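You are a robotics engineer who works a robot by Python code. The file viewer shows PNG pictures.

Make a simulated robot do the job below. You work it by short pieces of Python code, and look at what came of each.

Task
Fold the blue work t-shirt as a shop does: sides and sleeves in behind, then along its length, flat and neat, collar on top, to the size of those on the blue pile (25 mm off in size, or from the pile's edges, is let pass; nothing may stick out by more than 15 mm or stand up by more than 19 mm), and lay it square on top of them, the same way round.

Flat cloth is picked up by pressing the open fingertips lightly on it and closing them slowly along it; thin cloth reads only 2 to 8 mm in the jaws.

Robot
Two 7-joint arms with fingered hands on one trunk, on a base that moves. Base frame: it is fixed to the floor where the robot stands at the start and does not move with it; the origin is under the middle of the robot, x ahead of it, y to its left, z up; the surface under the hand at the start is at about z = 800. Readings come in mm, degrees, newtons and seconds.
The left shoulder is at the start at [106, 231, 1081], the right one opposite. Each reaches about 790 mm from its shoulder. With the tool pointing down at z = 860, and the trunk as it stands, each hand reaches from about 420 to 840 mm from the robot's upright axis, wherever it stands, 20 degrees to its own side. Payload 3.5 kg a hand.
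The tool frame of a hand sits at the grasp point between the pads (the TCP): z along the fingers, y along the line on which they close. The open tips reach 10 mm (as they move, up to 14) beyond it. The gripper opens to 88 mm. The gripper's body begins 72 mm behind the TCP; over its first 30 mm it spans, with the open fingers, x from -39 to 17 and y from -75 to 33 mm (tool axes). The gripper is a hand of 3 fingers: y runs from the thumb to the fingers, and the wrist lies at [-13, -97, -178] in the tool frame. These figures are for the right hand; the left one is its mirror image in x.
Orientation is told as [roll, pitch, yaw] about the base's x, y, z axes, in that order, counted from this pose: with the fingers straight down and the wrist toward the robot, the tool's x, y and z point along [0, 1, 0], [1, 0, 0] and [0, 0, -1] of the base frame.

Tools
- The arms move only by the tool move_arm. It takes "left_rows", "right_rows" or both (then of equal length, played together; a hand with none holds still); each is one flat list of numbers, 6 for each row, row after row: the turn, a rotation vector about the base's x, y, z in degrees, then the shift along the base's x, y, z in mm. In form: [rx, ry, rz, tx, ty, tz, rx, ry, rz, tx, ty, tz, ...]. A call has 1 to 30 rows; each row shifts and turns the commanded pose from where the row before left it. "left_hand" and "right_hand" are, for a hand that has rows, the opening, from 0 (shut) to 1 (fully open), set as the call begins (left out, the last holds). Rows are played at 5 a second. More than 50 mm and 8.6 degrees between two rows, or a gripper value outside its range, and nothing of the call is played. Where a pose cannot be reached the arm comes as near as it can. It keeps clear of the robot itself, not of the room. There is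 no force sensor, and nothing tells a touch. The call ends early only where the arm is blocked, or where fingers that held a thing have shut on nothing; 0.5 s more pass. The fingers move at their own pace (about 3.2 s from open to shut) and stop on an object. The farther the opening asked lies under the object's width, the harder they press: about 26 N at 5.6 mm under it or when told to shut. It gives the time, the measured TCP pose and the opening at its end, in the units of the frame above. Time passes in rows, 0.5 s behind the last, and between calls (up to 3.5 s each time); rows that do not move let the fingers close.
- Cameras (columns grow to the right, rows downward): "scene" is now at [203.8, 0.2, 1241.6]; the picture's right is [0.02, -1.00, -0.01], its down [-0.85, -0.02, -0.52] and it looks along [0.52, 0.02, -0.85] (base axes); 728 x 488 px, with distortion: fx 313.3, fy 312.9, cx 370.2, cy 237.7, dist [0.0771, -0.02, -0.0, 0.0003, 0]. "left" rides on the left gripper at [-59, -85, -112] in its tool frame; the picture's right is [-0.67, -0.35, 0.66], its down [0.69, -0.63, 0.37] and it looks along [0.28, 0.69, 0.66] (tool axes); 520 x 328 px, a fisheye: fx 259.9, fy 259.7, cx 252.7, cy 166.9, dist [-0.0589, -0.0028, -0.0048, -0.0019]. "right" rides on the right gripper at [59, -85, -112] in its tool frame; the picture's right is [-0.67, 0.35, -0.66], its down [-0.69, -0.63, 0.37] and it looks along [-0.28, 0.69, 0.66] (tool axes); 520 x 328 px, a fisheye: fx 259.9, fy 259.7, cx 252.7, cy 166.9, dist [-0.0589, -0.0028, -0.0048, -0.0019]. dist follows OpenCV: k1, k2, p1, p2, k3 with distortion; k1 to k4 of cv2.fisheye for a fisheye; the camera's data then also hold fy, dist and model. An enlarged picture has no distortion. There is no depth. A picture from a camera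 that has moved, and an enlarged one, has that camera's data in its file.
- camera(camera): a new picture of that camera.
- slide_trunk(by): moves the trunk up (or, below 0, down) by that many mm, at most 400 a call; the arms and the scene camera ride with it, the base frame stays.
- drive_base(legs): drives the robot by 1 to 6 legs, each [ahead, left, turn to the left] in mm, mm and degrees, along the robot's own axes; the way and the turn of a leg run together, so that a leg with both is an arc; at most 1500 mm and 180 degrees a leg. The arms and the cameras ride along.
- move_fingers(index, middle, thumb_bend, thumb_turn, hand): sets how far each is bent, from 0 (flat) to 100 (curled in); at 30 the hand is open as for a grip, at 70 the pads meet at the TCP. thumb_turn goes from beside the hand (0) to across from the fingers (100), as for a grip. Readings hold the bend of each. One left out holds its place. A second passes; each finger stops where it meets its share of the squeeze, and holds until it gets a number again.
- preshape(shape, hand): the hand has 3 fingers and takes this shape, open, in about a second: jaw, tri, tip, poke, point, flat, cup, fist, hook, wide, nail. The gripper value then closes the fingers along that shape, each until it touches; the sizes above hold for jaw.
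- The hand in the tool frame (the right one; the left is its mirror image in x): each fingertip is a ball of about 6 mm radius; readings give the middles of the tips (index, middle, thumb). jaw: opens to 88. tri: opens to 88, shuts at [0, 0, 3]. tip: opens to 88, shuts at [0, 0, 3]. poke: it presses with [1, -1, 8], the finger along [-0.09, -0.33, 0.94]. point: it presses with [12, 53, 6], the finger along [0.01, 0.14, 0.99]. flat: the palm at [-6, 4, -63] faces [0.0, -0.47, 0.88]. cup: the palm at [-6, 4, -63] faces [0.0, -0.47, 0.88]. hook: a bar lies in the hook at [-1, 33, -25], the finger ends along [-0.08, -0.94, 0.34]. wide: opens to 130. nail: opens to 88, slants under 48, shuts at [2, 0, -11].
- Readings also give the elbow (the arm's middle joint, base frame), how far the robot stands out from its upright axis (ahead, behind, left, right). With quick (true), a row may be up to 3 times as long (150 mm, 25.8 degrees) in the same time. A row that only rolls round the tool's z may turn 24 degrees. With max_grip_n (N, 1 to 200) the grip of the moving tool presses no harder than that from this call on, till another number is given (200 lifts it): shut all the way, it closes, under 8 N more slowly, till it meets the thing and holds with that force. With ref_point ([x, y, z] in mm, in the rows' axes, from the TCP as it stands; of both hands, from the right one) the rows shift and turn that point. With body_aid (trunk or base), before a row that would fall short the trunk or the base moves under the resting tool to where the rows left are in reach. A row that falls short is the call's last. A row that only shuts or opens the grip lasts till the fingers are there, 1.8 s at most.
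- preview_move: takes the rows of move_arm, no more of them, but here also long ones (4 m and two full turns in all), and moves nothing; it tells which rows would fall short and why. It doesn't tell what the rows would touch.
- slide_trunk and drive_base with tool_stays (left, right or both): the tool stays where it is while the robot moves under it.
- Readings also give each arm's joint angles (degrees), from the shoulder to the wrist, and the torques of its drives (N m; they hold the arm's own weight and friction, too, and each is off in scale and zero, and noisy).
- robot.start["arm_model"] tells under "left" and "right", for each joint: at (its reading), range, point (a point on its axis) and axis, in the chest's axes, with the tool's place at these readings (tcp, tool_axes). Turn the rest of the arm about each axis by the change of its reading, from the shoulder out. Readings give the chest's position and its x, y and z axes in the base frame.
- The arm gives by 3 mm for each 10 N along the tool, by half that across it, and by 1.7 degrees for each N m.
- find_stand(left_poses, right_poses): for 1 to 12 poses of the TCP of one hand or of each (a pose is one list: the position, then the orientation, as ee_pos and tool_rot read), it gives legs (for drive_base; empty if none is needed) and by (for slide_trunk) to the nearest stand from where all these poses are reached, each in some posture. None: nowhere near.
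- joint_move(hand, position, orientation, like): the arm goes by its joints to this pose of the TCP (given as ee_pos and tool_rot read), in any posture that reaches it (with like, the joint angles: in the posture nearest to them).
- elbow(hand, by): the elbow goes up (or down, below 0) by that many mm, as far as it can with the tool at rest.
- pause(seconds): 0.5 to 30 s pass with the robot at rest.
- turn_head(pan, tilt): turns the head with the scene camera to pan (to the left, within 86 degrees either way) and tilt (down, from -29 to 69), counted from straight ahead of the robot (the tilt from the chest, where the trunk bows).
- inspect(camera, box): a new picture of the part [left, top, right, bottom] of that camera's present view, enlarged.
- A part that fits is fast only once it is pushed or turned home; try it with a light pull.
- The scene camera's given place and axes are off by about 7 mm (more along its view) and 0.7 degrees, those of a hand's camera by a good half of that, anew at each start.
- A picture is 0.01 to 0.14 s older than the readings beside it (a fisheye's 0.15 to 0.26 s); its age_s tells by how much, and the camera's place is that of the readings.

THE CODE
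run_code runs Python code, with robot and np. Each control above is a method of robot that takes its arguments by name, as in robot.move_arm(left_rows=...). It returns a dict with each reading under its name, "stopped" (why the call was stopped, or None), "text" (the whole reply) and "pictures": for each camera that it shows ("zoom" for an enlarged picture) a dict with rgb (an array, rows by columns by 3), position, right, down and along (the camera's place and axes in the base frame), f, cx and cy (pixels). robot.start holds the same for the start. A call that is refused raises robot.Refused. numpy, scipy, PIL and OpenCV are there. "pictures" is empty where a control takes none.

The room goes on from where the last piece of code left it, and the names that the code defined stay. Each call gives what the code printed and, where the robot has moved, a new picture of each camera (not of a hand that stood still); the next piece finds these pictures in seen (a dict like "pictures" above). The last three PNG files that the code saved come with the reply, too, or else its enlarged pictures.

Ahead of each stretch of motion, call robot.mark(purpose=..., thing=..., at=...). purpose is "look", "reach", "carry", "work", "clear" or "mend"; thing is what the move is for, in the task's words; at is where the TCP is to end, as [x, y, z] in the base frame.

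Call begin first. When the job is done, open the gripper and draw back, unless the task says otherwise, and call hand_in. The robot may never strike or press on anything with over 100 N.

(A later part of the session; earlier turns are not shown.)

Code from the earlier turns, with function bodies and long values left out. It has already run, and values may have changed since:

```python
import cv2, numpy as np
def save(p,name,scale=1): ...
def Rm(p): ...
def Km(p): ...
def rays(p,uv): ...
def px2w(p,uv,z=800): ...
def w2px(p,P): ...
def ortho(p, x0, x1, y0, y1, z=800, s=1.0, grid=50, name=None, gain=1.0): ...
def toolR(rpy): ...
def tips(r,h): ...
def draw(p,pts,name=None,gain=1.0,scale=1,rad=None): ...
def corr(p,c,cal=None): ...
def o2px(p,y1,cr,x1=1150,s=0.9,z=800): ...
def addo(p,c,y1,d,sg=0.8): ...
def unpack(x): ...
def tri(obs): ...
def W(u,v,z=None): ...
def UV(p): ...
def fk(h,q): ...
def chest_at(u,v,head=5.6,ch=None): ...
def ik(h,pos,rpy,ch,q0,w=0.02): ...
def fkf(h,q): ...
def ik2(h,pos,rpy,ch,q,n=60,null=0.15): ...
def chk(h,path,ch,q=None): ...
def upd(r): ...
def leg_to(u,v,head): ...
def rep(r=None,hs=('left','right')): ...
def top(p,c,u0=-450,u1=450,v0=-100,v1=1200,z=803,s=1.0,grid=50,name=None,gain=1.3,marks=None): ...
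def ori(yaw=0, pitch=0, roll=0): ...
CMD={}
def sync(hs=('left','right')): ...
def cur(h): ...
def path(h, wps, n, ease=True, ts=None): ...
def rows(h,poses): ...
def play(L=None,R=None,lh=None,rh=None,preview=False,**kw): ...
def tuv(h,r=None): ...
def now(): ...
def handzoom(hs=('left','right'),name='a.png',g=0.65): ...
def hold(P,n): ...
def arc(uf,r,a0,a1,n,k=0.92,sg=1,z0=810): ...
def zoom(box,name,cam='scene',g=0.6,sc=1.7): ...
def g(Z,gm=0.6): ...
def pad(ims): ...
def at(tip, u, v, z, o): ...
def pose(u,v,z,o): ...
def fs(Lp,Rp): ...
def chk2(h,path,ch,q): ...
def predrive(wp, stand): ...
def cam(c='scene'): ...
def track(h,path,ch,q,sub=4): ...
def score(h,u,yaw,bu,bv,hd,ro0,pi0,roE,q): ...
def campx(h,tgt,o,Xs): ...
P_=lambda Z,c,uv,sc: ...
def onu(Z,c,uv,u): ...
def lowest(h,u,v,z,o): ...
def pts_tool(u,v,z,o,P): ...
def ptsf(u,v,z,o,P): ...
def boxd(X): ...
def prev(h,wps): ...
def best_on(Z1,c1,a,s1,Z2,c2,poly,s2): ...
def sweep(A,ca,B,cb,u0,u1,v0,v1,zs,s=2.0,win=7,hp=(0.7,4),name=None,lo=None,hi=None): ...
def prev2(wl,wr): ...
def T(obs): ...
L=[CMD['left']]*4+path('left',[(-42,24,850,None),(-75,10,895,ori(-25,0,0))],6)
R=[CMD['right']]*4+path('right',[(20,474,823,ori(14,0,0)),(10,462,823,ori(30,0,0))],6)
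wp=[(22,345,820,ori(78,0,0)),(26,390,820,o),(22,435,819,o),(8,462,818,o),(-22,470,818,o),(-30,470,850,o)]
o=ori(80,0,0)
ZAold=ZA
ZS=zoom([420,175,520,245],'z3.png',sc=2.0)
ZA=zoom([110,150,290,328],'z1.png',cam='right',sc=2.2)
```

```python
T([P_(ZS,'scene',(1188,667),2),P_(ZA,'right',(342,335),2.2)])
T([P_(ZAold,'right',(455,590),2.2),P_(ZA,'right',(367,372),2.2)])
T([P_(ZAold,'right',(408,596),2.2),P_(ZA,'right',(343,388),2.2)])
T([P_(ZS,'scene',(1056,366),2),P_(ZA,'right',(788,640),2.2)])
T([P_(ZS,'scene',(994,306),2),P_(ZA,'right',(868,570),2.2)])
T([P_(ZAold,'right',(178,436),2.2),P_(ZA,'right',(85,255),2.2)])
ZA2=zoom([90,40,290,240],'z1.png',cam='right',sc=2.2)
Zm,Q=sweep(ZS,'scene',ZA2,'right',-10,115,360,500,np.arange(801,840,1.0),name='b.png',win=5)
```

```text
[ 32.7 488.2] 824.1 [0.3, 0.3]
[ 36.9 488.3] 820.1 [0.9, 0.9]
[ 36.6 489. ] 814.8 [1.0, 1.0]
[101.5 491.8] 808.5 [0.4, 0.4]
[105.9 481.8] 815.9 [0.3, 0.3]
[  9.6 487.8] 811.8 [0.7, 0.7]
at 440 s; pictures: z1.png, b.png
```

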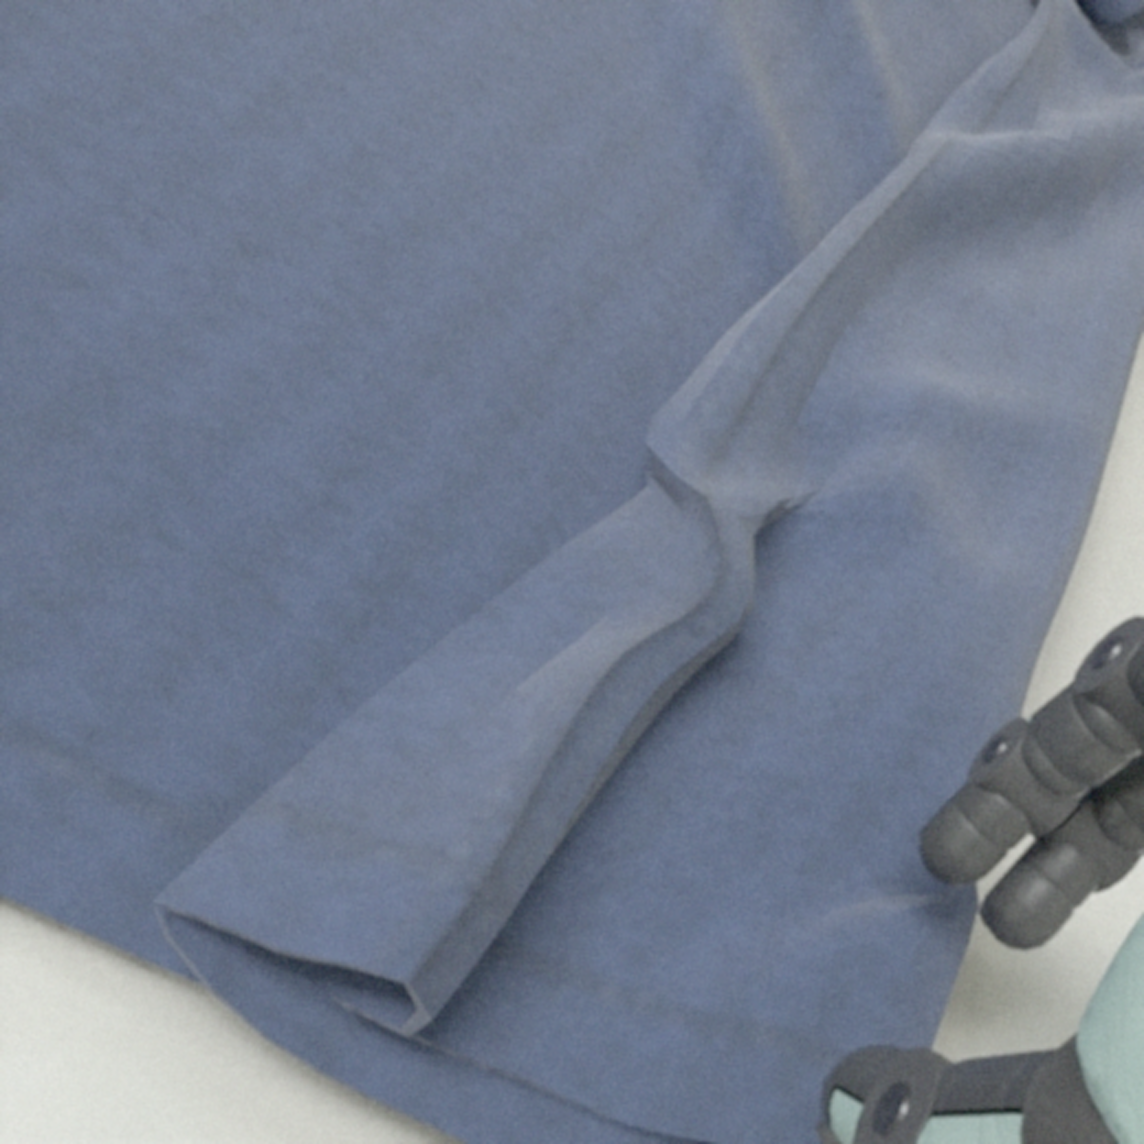

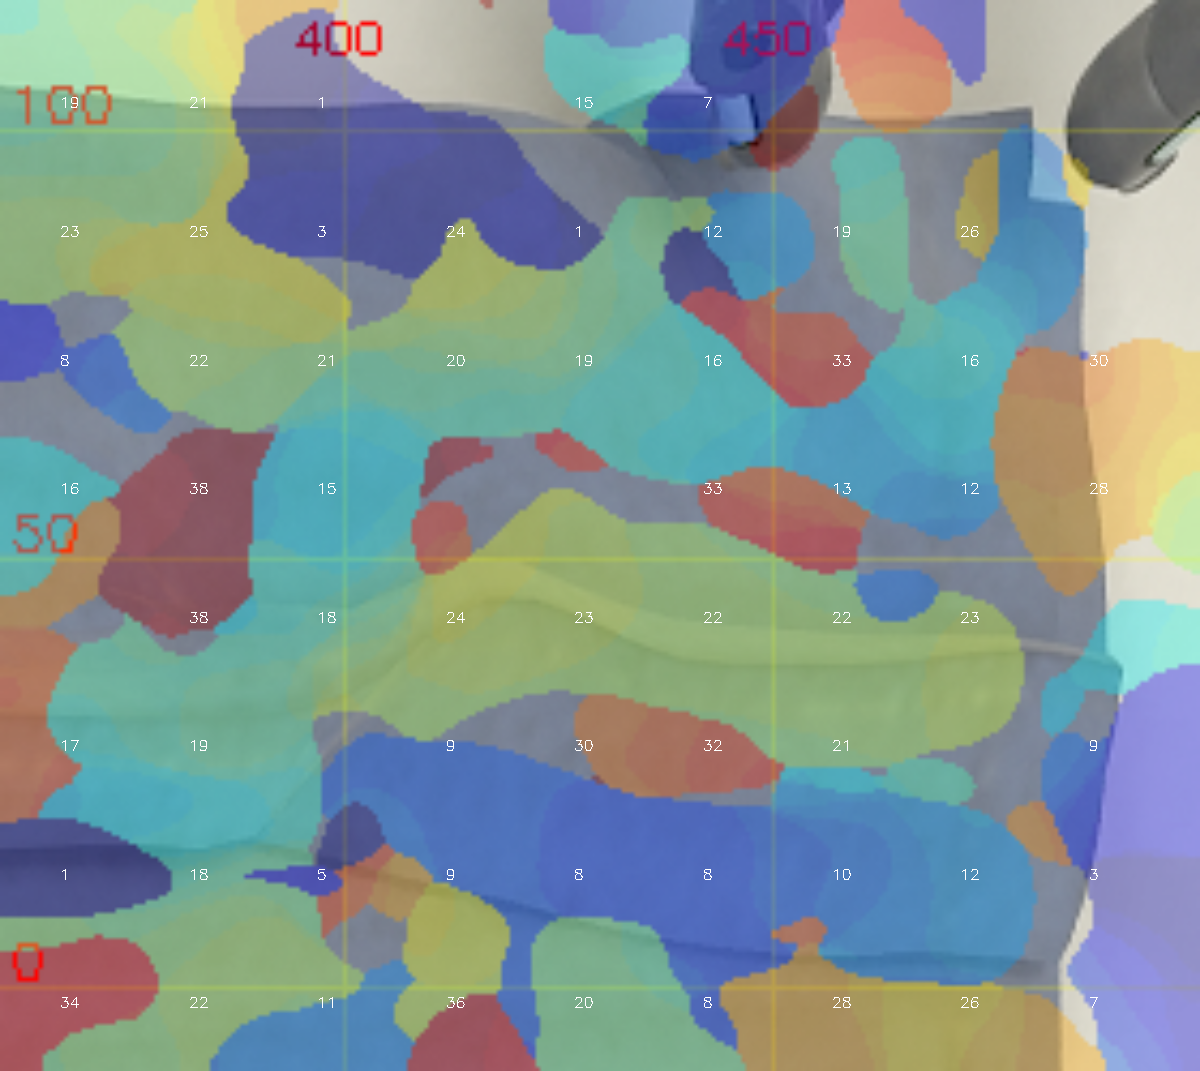

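```python
oR=ori(8,0,0); oL=ori(-80,0,0)
robot.mark(purpose='reach',thing='far hem corner and far sleeve tip',at=W(34,473,820).tolist())
WR=[(45,472,850,ori(25,0,0)),(35,473,838,oR),(35,473,820,oR)]
WL=[(-20,20,870,ori(-65,0,0)),(-2,28,848,oL)]
print(prev2(WL,WR))
L=path('left',WL,14); R=path('right',WR,14)
r=play(L,R,lh=0.34,rh=0.3)
handzoom()
ZB=zoom([200,150,360,310],'z2.png',cam='left',sc=2.2)
ZS2=zoom([190,190,310,280],'z3.png',sc=2.0)
```

```text
Traceback (most recent call last):
  File "code196", line 5, in <module>
    print(prev2(WL,WR))
          ~~~~~^^^^^^^
  File "code146", line 2, in prev2
    t=robot.preview_move(left_rows=rows('left',[(W(*w[:3]),w[3]) for w in wl]),right_rows=rows('right',[(W(*w[:3]),w[3]) for w in wr]))
Refused: give rows for one hand, or as many for the one as for the other
at 440 s; pictures: none, as the robot has not moved
```

```python
L=path('left',WL,14); R=path('right',WR,14)
t=play(L,R,preview=True)
if 'every row' in t['text']:
    r=play(L,R,lh=0.34,rh=0.3)
    handzoom()
    ZB=zoom([200,150,360,310],'z2.png',cam='left',sc=2.2)
    ZS2=zoom([190,190,310,280],'z3.png',sc=2.0)
```

```text
left_rows 14 max step 8.0 5.0
right_rows 14 max step 17.5 6.8
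every row is in reach
left fingertips at the last pose, as now bent (base frame): [[636.0, 22.0, 845.0], [650.0, 26.0, 845.0], [630.0, 63.0, 845.0]]
right fingertips at the last pose, as now bent (base frame): [[734.0, -387.0, 817.0], [737.0, -401.0, 817.0], [697.0, -401.0, 818.0]]
t 443.4 stopped None base [-528.7  247.3] 6.0 chest 1065.2
  left [-2.3 27.7] 847.9 [-0.1, -0.3, -74.5] w 30.3 q [64.7, 70.8, -46.9, 98.6, 129.4, -75.6, -24.8] tq [10.8, 7.8, 6.93, 0.51, 0.41, 0.36, 0.18]
  right [ 34.9 472.6] 820.3 [0.0, -0.1, 13.4] w 28.3 q [76.3, 74.7, -69.6, 114.3, 69.9, -67.5, 81.0] tq [10.44, 7.12, 4.21, 0.16, -0.36, 0.22, 0.02]
   left meas-cmd [-0.3  0.3 -0.1] tips [[-5.3, 20.7, 2.9], [8.8, 20.3, 2.6], [0.3, -21.6, 2.2]]
   right meas-cmd [-0.2  0.4  0.3] tips [[5.0, 19.3, 3.3], [-8.6, 19.1, 3.7], [0.0, -20.2, 2.1]]
at 446 s; pictures: scene, right, left, a.png, z2.png, z3.png
```

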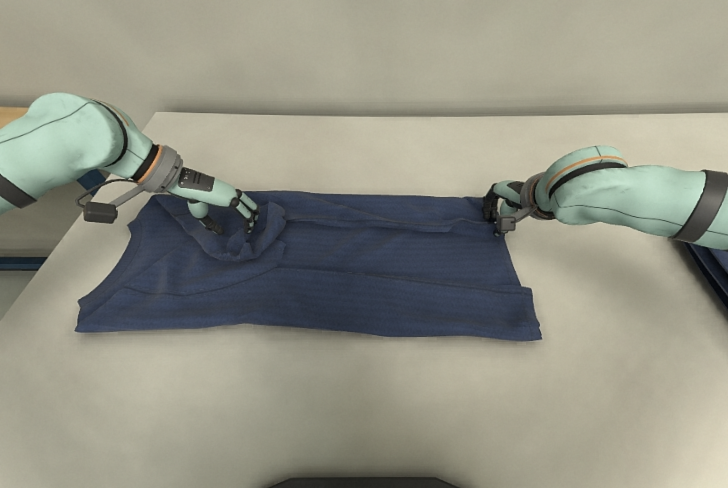

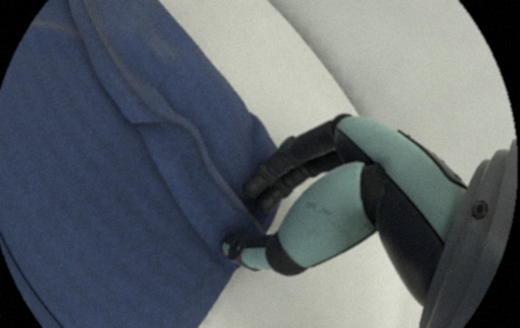

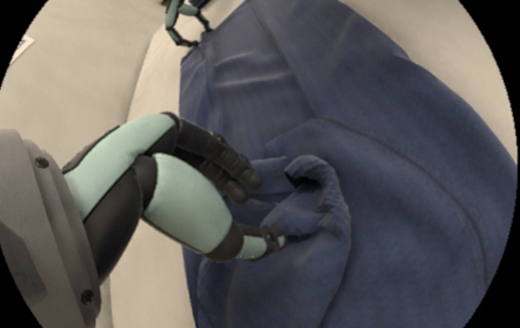

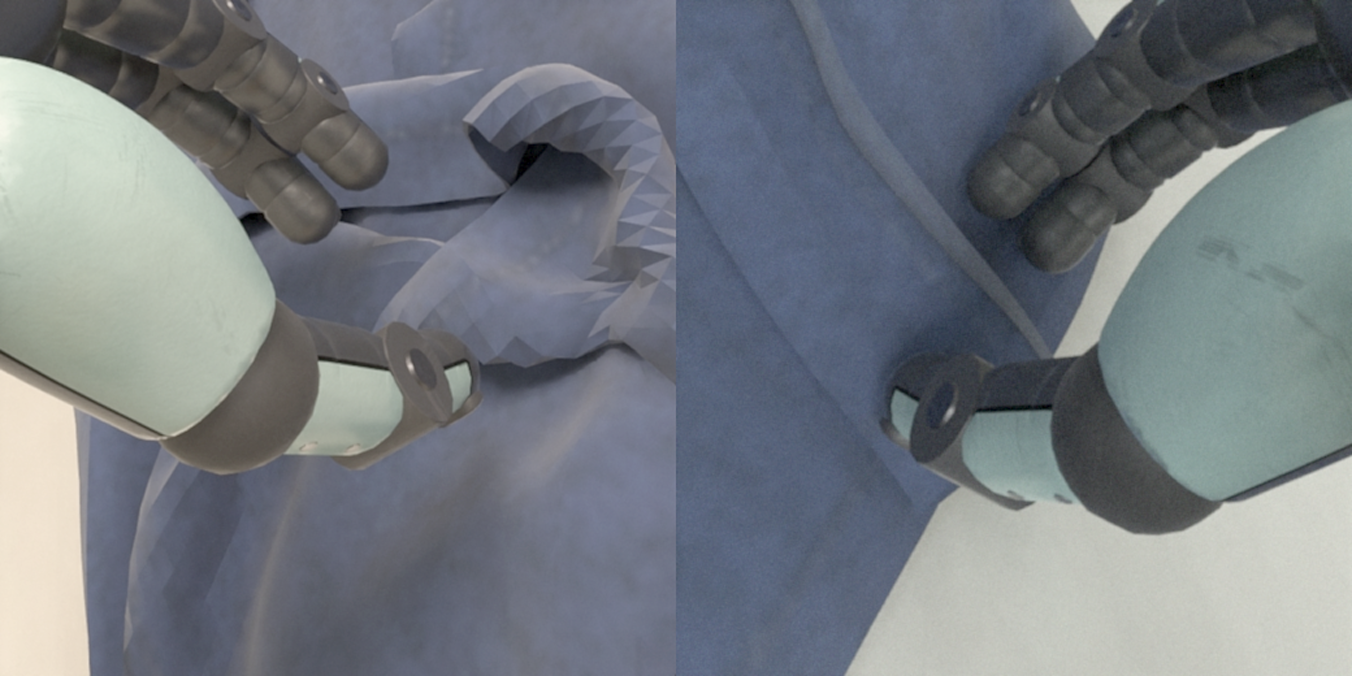

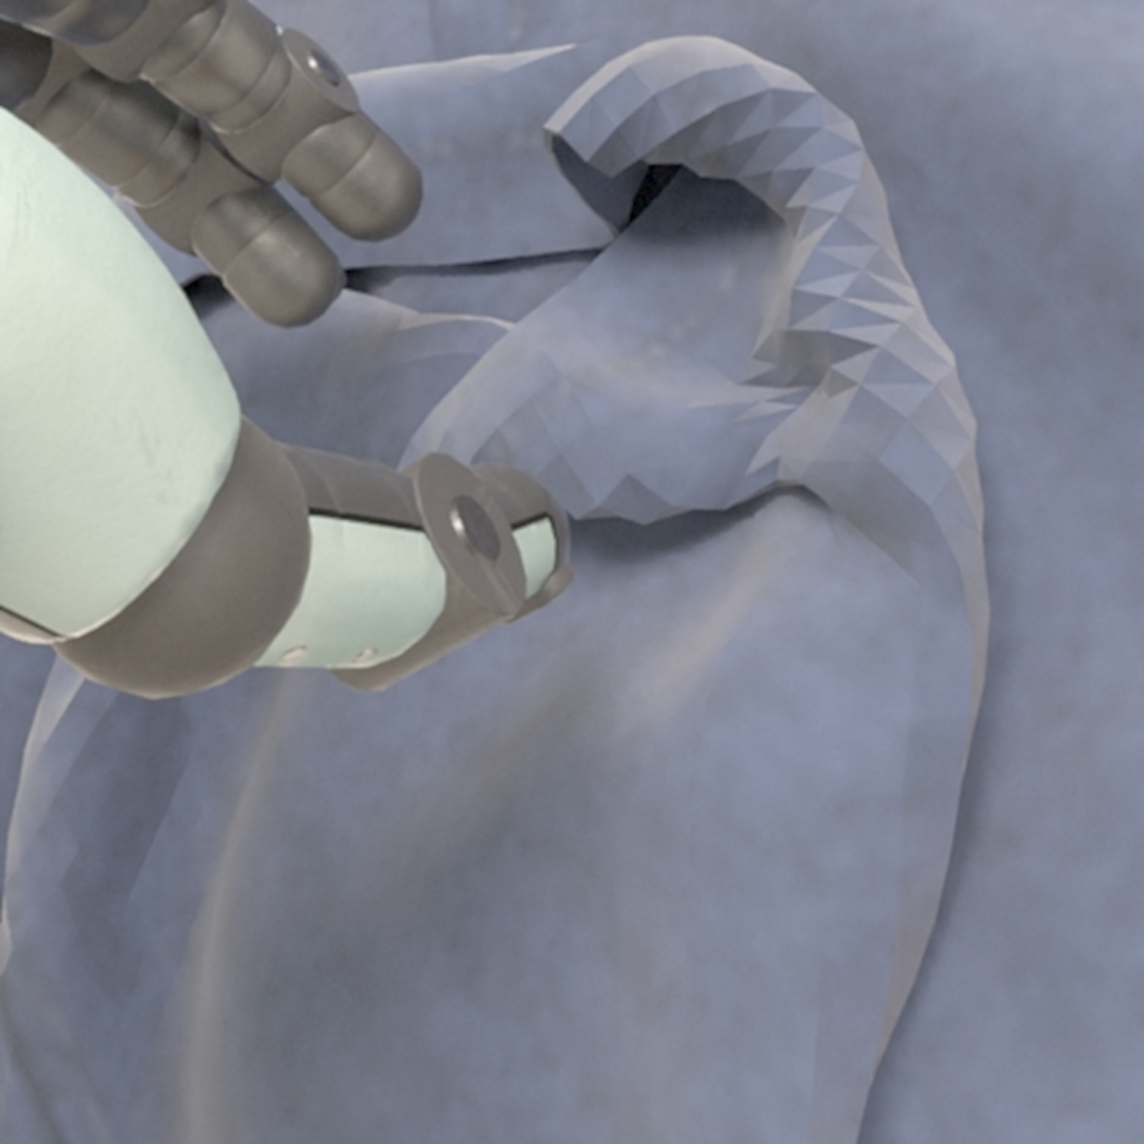

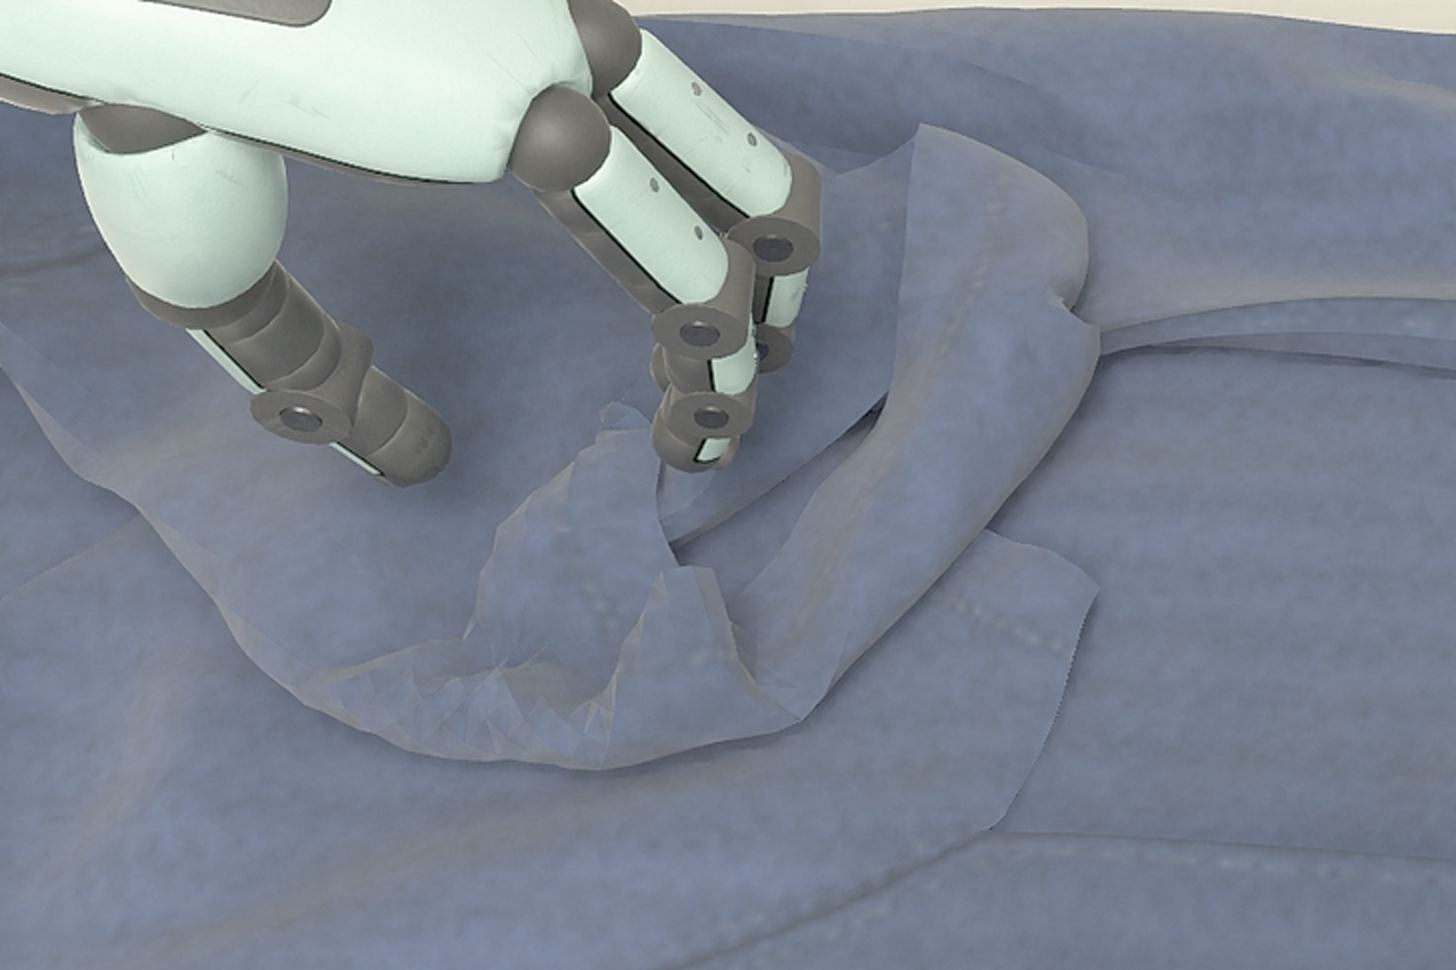

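```python
r=play(path('left',[(2,26,827.5,oL)],4),None)
L=[CMD['left']]*7; R=[CMD['right']]*7
r=play(L,R,lh=0.0,rh=0.0)
robot.mark(purpose='work',thing='far side and sleeve: lift by the true corners',at=W(-8,22,860).tolist())
L=path('left',[(-6,22,862,oL)],4); R=path('right',[(26,474,840,oR)],4)
r=play(L,R)
handzoom()
ZS=zoom([150,160,540,300],'z3.png',sc=2.0)
```

```text
t 446.9 stopped None base [-528.7  247.3] 6.0 chest 1065.2
  left [ 1.7 25.2] 827.5 [-0.1, -0.3, -74.5] w 30.3 q [62.8, 69.2, -47.1, 96.7, 127.7, -74.4, -27.1] tq [10.15, 7.62, 6.95, 0.81, 0.35, 0.39, 0.13]
   left meas-cmd [-0.4  0.8  0. ] tips [[-5.3, 20.7, 2.9], [8.8, 20.3, 2.6], [0.3, -21.6, 2.2]]
t 450.4 stopped None base [-528.7  247.3] 6.0 chest 1065.2
  left [ 1.6 25.2] 827.6 [0.0, -0.3, -74.4] w 0.0 q [62.8, 69.2, -47.1, 96.8, 127.7, -74.4, -27.1] tq [10.72, 7.34, 7.09, 0.55, 0.44, 0.31, 0.13]
  right [ 34.9 472.4] 820.1 [0.0, -0.1, 13.5] w 0.0 q [76.2, 74.7, -69.6, 114.2, 69.8, -67.4, 80.9] tq [10.79, 7.79, 4.2, 0.28, -0.26, 0.09, 0.03]
   left meas-cmd [-0.5  0.8  0.1] tips [[-5.6, 1.6, 3.3], [8.5, -2.6, 2.0], [2.1, 1.5, 2.7]]
   right meas-cmd [-0.2  0.6  0.1] tips [[5.0, 1.6, 3.2], [-9.6, -1.9, 4.1], [0.1, -5.6, 2.8]]
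t 451.6 stopped None base [-528.7  247.3] 6.0 chest 1065.2
  left [-6.4 22. ] 861.9 [0.0, -0.3, -74.4] w 0.0 q [65.0, 72.7, -45.9, 99.8, 131.1, -76.7, -24.0] tq [10.46, 6.61, 6.8, 0.11, 0.5, 0.26, 0.12]
  right [ 26.  473.2] 840.3 [0.0, -0.1, 13.5] w 0.0 q [77.8, 77.1, -68.8, 117.1, 72.9, -69.4, 81.6] tq [10.81, 7.05, 4.2, -0.13, -0.22, 0.03, -0.01]
   left meas-cmd [-0.4 -0.  -0.1] tips [[-5.6, 1.6, 3.3], [8.5, -2.6, 2.0], [2.1, 1.5, 2.7]]
   right meas-cmd [-0.   0.8  0.3] tips [[5.0, 1.6, 3.2], [-9.6, -1.9, 4.1], [0.1, -5.6, 2.8]]
at 452 s; pictures: scene, right, left, a.png, z3.png
```

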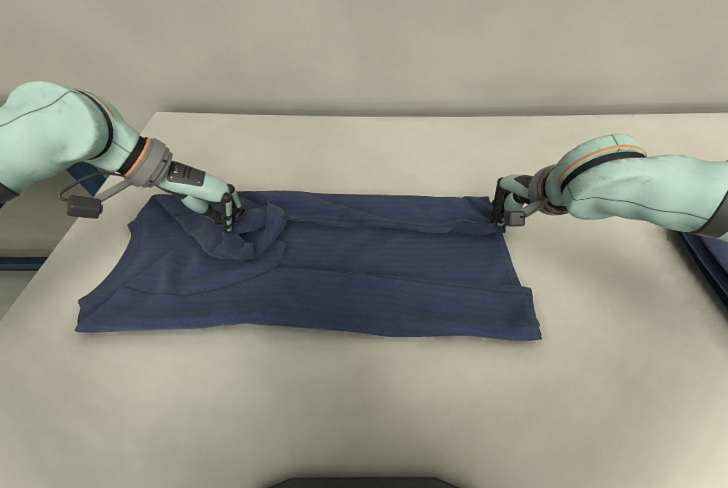

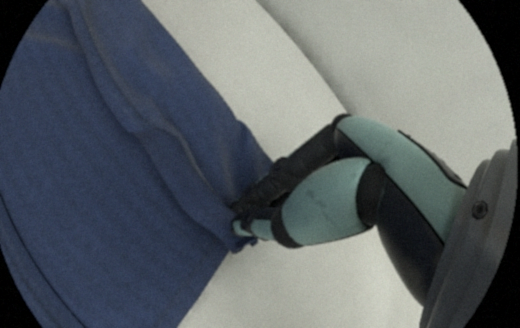

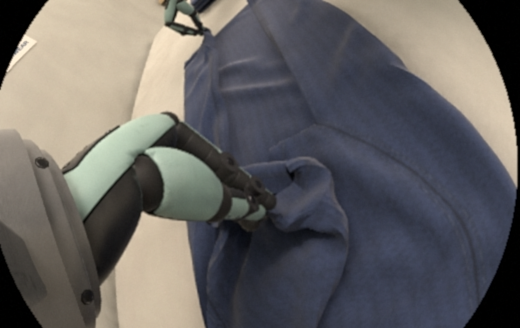

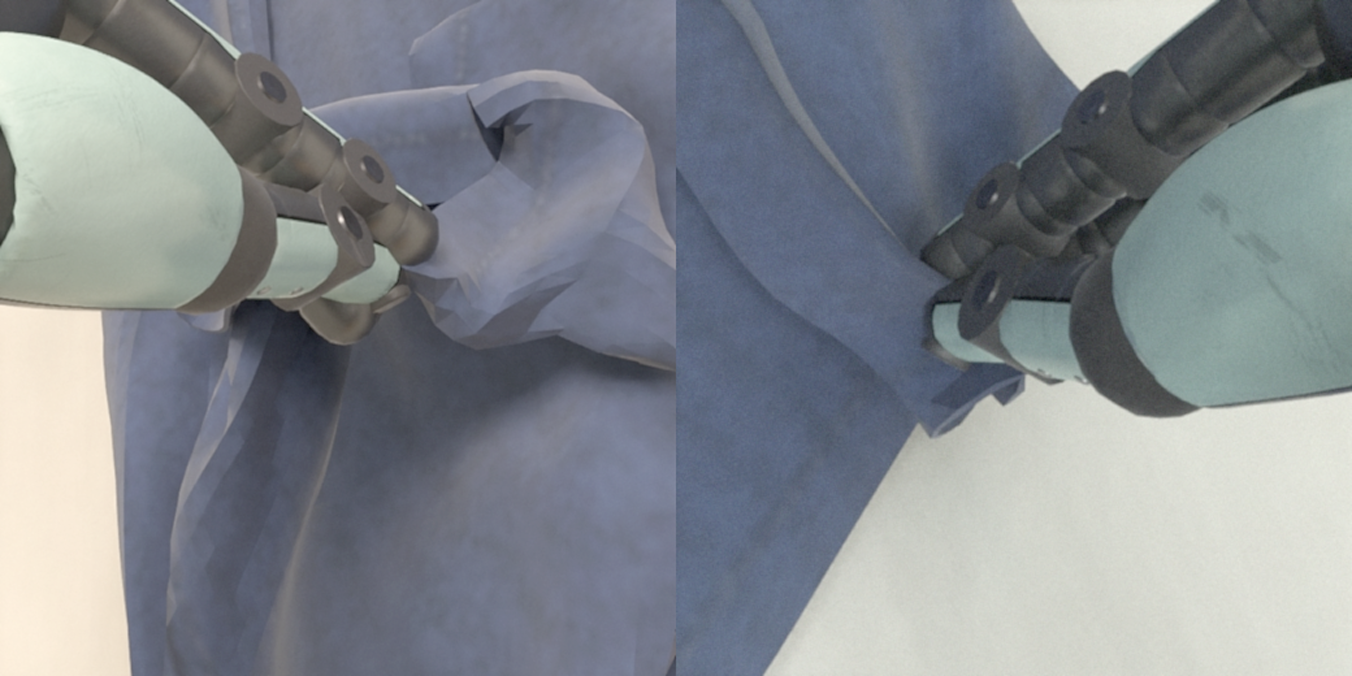

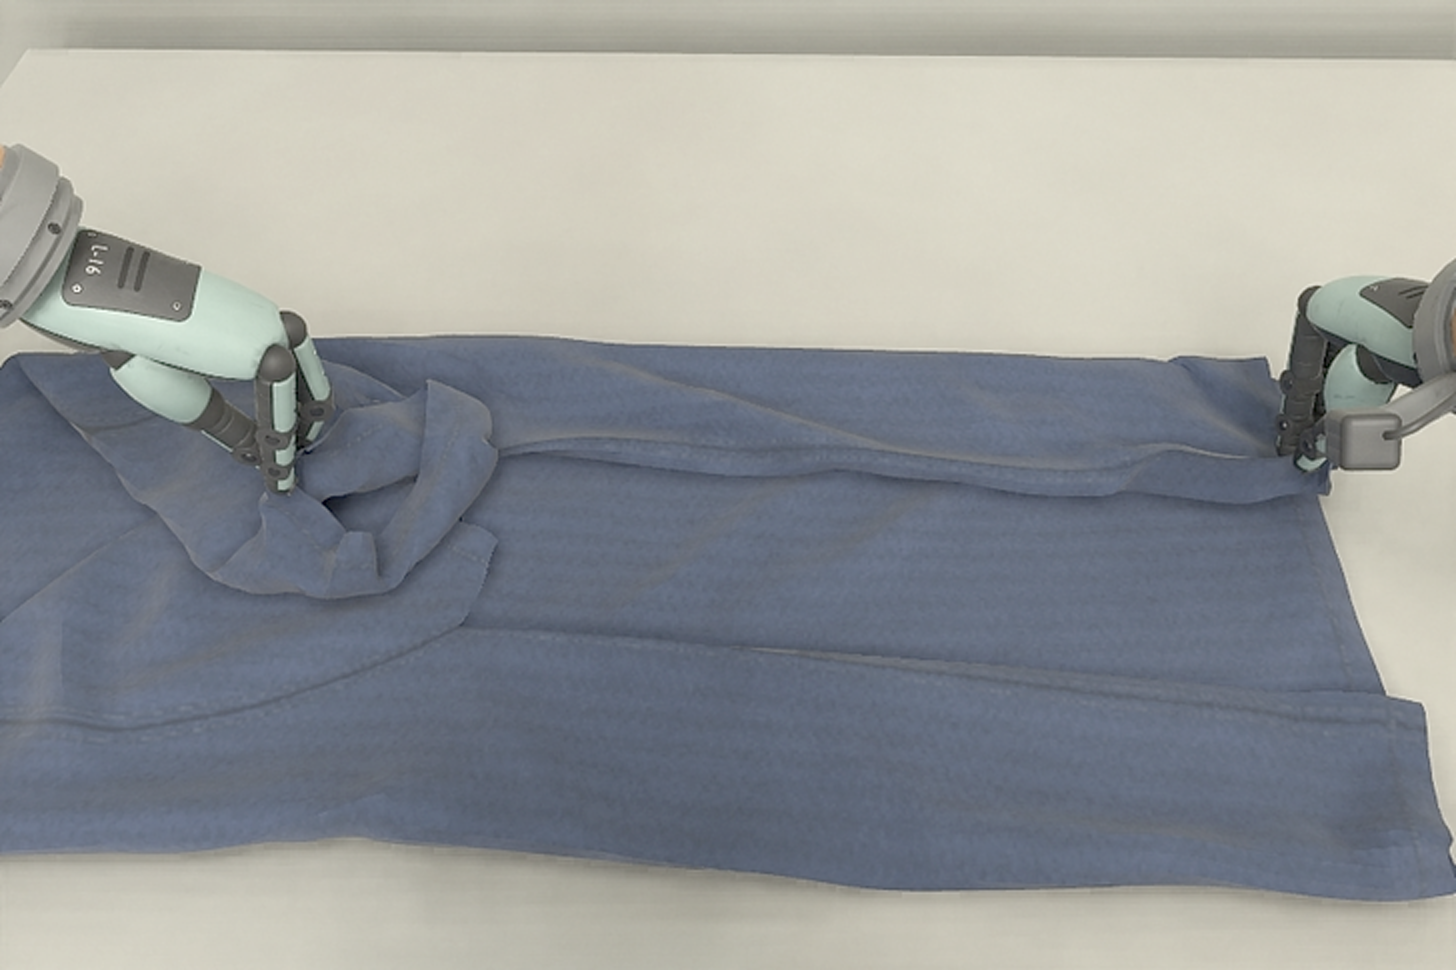

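```python
WL=[(-35,8,890,ori(-76,0,0)),(-80,-10,872,ori(-72,0,0)),(-102,-17,840,ori(-70,0,0))]
WR=[(14,477,848,ori(8,-3,0)),(0,479,842,ori(8,-6,0)),(-8,480,828,ori(8,-8,0))]
ts=[0.35,0.72,1]
L=path('left',WL,11,ts=ts); R=path('right',WR,11,ts=ts)
t=play(L,R,preview=True)
robot.mark(purpose='work',thing='far side and sleeve: draw flat across the back',at=W(-102,-17,840).tolist())
if 'every row' in t['text']:
    r=play(L,R)
    handzoom()
    ZS=zoom([90,160,540,340],'z3.png',sc=2.0)
    p=cam('scene'); top(p,'scene',-220,200,-230,570,z=812,s=1.7,name='t.png')
```

```text
left_rows 11 max step 17.4 1.3
right_rows 11 max step 5.2 0.9
every row is in reach
left fingertips at the last pose, as now bent (base frame): [[527.0, 73.0, 837.0], [539.0, 83.0, 838.0], [534.0, 78.0, 838.0]]
right fingertips at the last pose, as now bent (base frame): [[675.0, -403.0, 825.0], [675.0, -418.0, 824.0], [670.0, -409.0, 825.0]]
t 454.4 stopped None base [-528.7  247.3] 6.0 chest 1064.9
  left [-102.5  -17.7] 839.8 [0.1, 0.0, -64.5] w 0.0 q [47.4, 95.0, -42.9, 123.2, 124.9, -52.4, -24.3] tq [6.86, 8.33, 6.07, -0.65, 0.45, 0.22, 0.11]
  right [ -8.2 479.2] 827.7 [-1.1, -7.6, 13.8] w 0.0 q [69.6, 82.1, -67.4, 128.7, 55.1, -67.9, 92.6] tq [9.29, 7.75, 3.91, 0.24, -0.31, 0.01, 0.01]
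   left meas-cmd [-0.5  0.6 -0.2] tips [[-7.2, 1.0, 3.3], [10.1, -0.8, 3.6], [2.0, 3.3, 1.2]]
   right meas-cmd [-0.3  0.8 -0.3] tips [[5.0, 1.6, 3.2], [-10.2, -1.4, 2.4], [0.1, -5.6, 2.8]]
at 457 s; pictures: scene, right, left, a.png, z3.png, t.png
```

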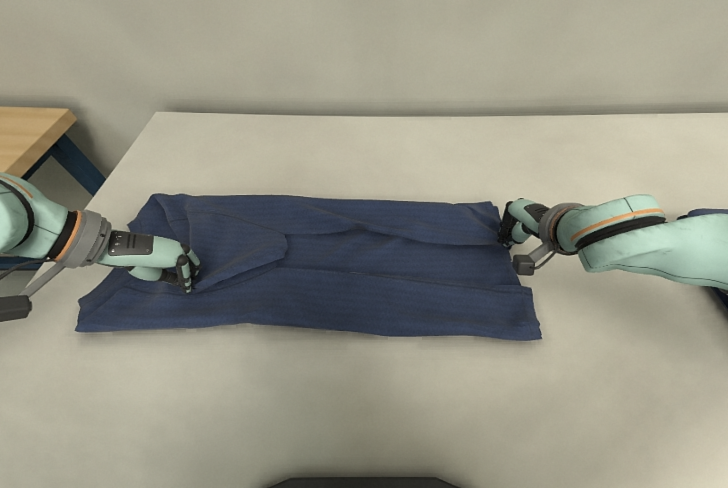

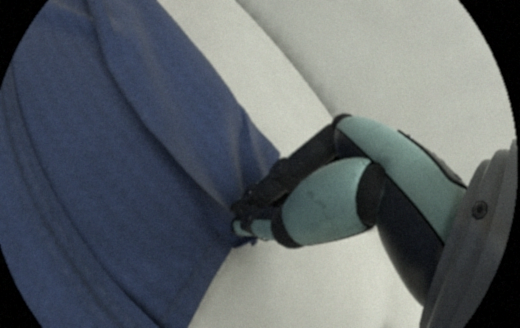

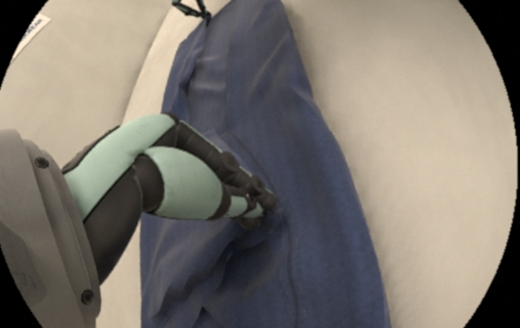

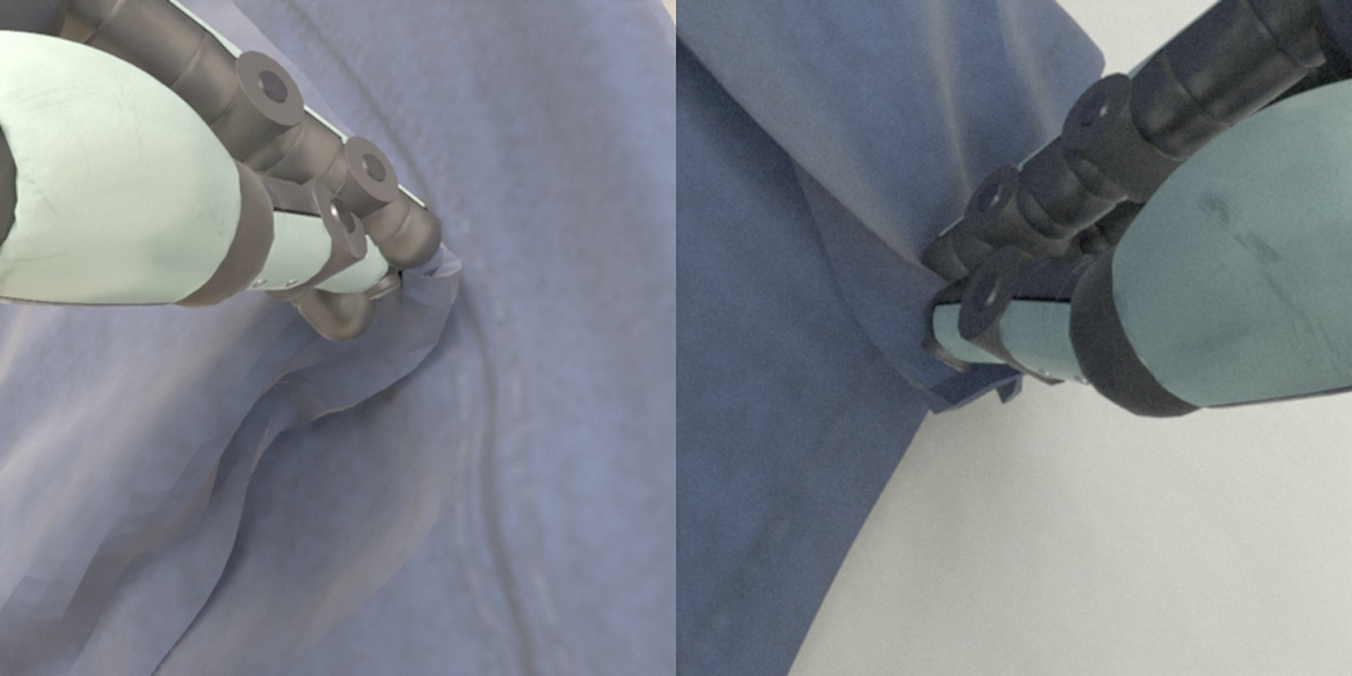

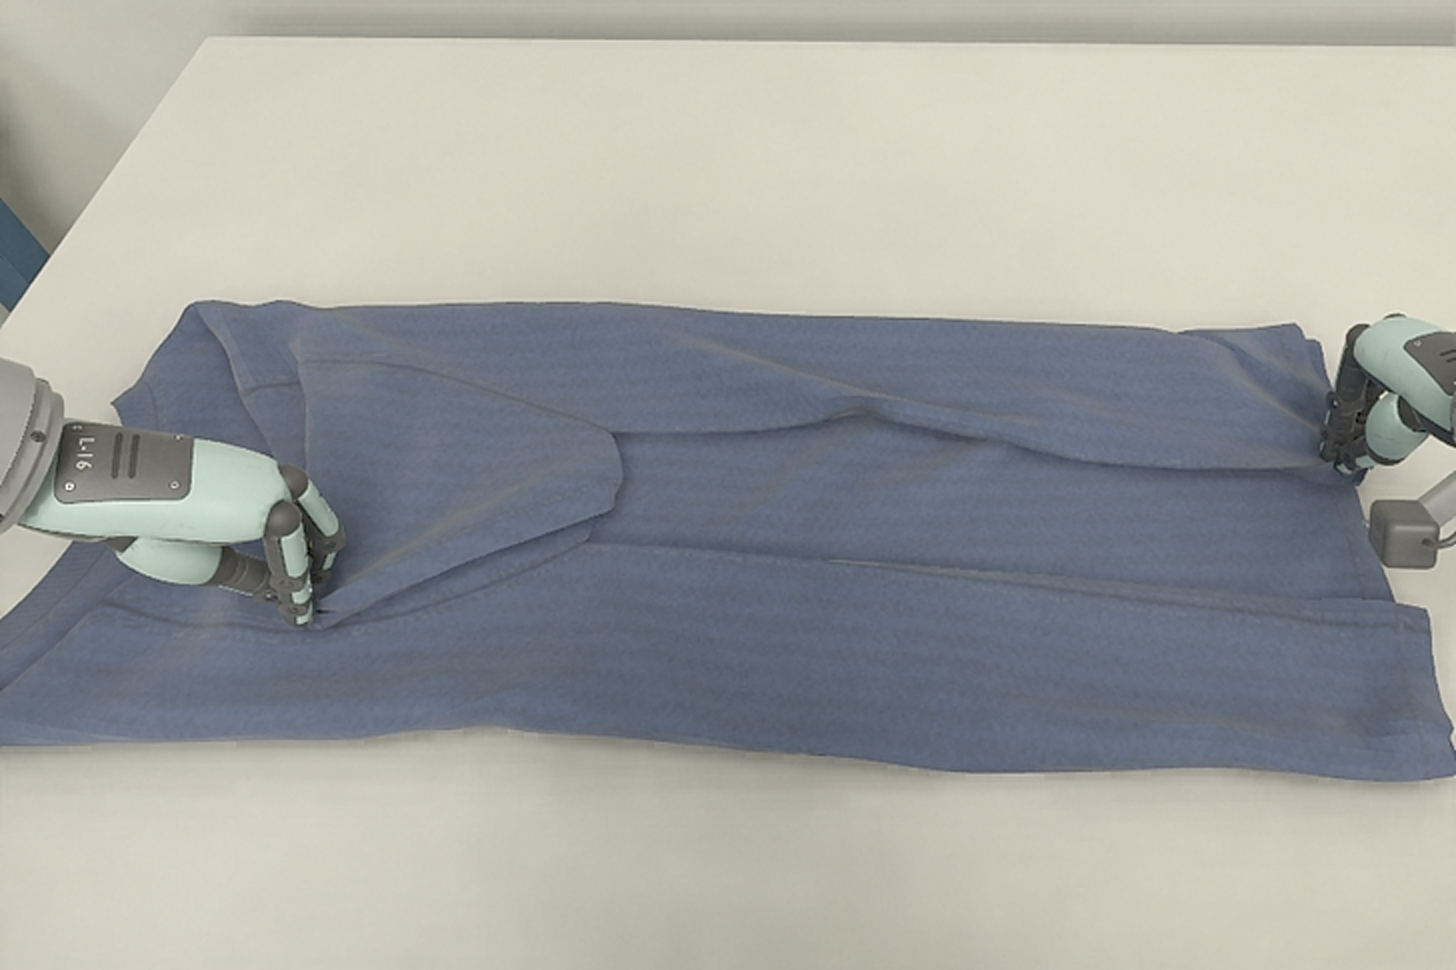

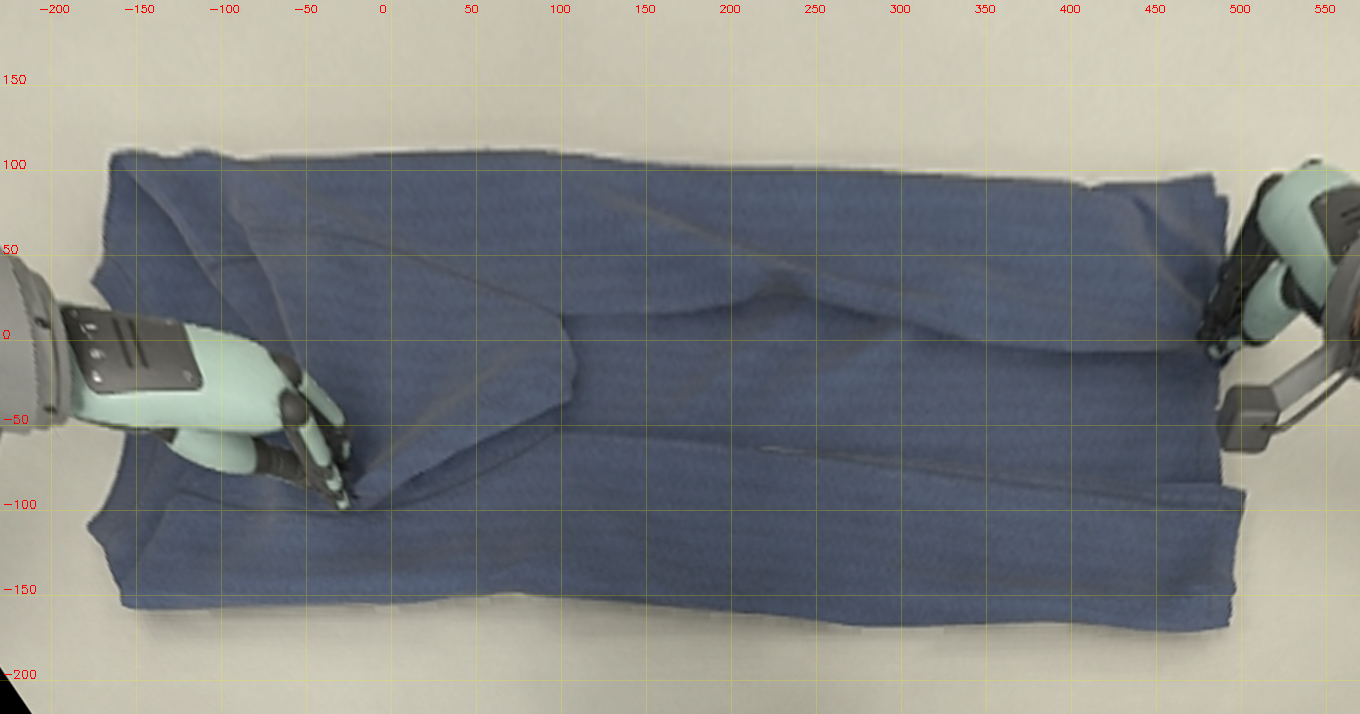

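```python
L=path('left',[(-101,-13,825,ori(-70,0,0))],3); R=path('right',[(-5,480,819,ori(8,-12,0))],3)
r=play(L,R)
robot.mark(purpose='clear',thing='far side and sleeve',at=W(-60,480,880).tolist())
L=[CMD['left']]*3+path('left',[(-106,-13,840,None),(-110,10,885,ori(-72,0,0))],7)
R=[CMD['right']]*2+path('right',[(-22,480,820,None),(-42,480,824,None),(-70,490,870,ori(25,-5,0))],8)
r=play(L,R,lh=0.25,rh=0.2)
ZS=zoom([60,160,560,350],'z3.png',sc=2.0)
p=cam('scene'); top(p,'scene',-220,200,-230,570,z=812,s=1.7,name='t.png')
ZA=zoom([40,0,368,328],'z1.png',cam='right',sc=2.0)
```

```text
t 461.4 stopped None base [-528.7  247.3] 6.0 chest 1064.9
  left [-101.3  -13.8] 824.6 [0.1, 0.0, -64.5] w 0.0 q [46.8, 92.7, -44.1, 122.7, 121.5, -51.4, -23.6] tq [6.39, 8.21, 6.13, -0.17, 0.28, 0.28, 0.1]
  right [ -5.3 479.4] 819.7 [-1.8, -11.8, 13.7] w 0.0 q [65.9, 81.3, -66.9, 129.5, 46.2, -67.8, 96.7] tq [8.49, 8.45, 3.75, 0.67, -0.36, 0.03, 0.02]
   left meas-cmd [-0.4  0.7 -0.4] tips [[-7.2, 1.0, 3.3], [10.1, -0.8, 3.6], [2.0, 3.3, 1.2]]
   right meas-cmd [-0.4  0.6  0.7] tips [[5.0, 1.6, 3.2], [-10.2, -1.4, 2.4], [0.1, -5.6, 2.8]]
t 465.0 stopped None base [-528.7  247.3] 6.0 chest 1065.4
  left [-110.5    9.2] 885.1 [0.1, 0.2, -66.4] w 21.4 q [54.2, 95.1, -40.7, 127.1, 127.6, -58.6, -15.3] tq [6.35, 8.1, 6.32, -0.58, 0.42, 0.43, 0.1]
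  right [-70.1 489.5] 870.3 [-2.1, -4.6, 30.4] w 17.3 q [73.1, 98.3, -67.4, 138.5, 67.9, -51.7, 67.1] tq [7.1, 8.06, 3.64, 0.07, -0.24, 0.1, 0.05]
   left meas-cmd [-0.6  0.8  0.1] tips [[-4.9, 16.6, 3.7], [8.9, 17.1, 2.8], [-0.2, -18.1, 2.6]]
   right meas-cmd [-0.1  0.5  0.3] tips [[5.3, 15.2, 2.8], [-8.5, 14.8, 3.2], [-0.1, -15.0, 3.3]]
at 465 s; pictures: scene, right, left, z3.png, t.png, z1.png
```

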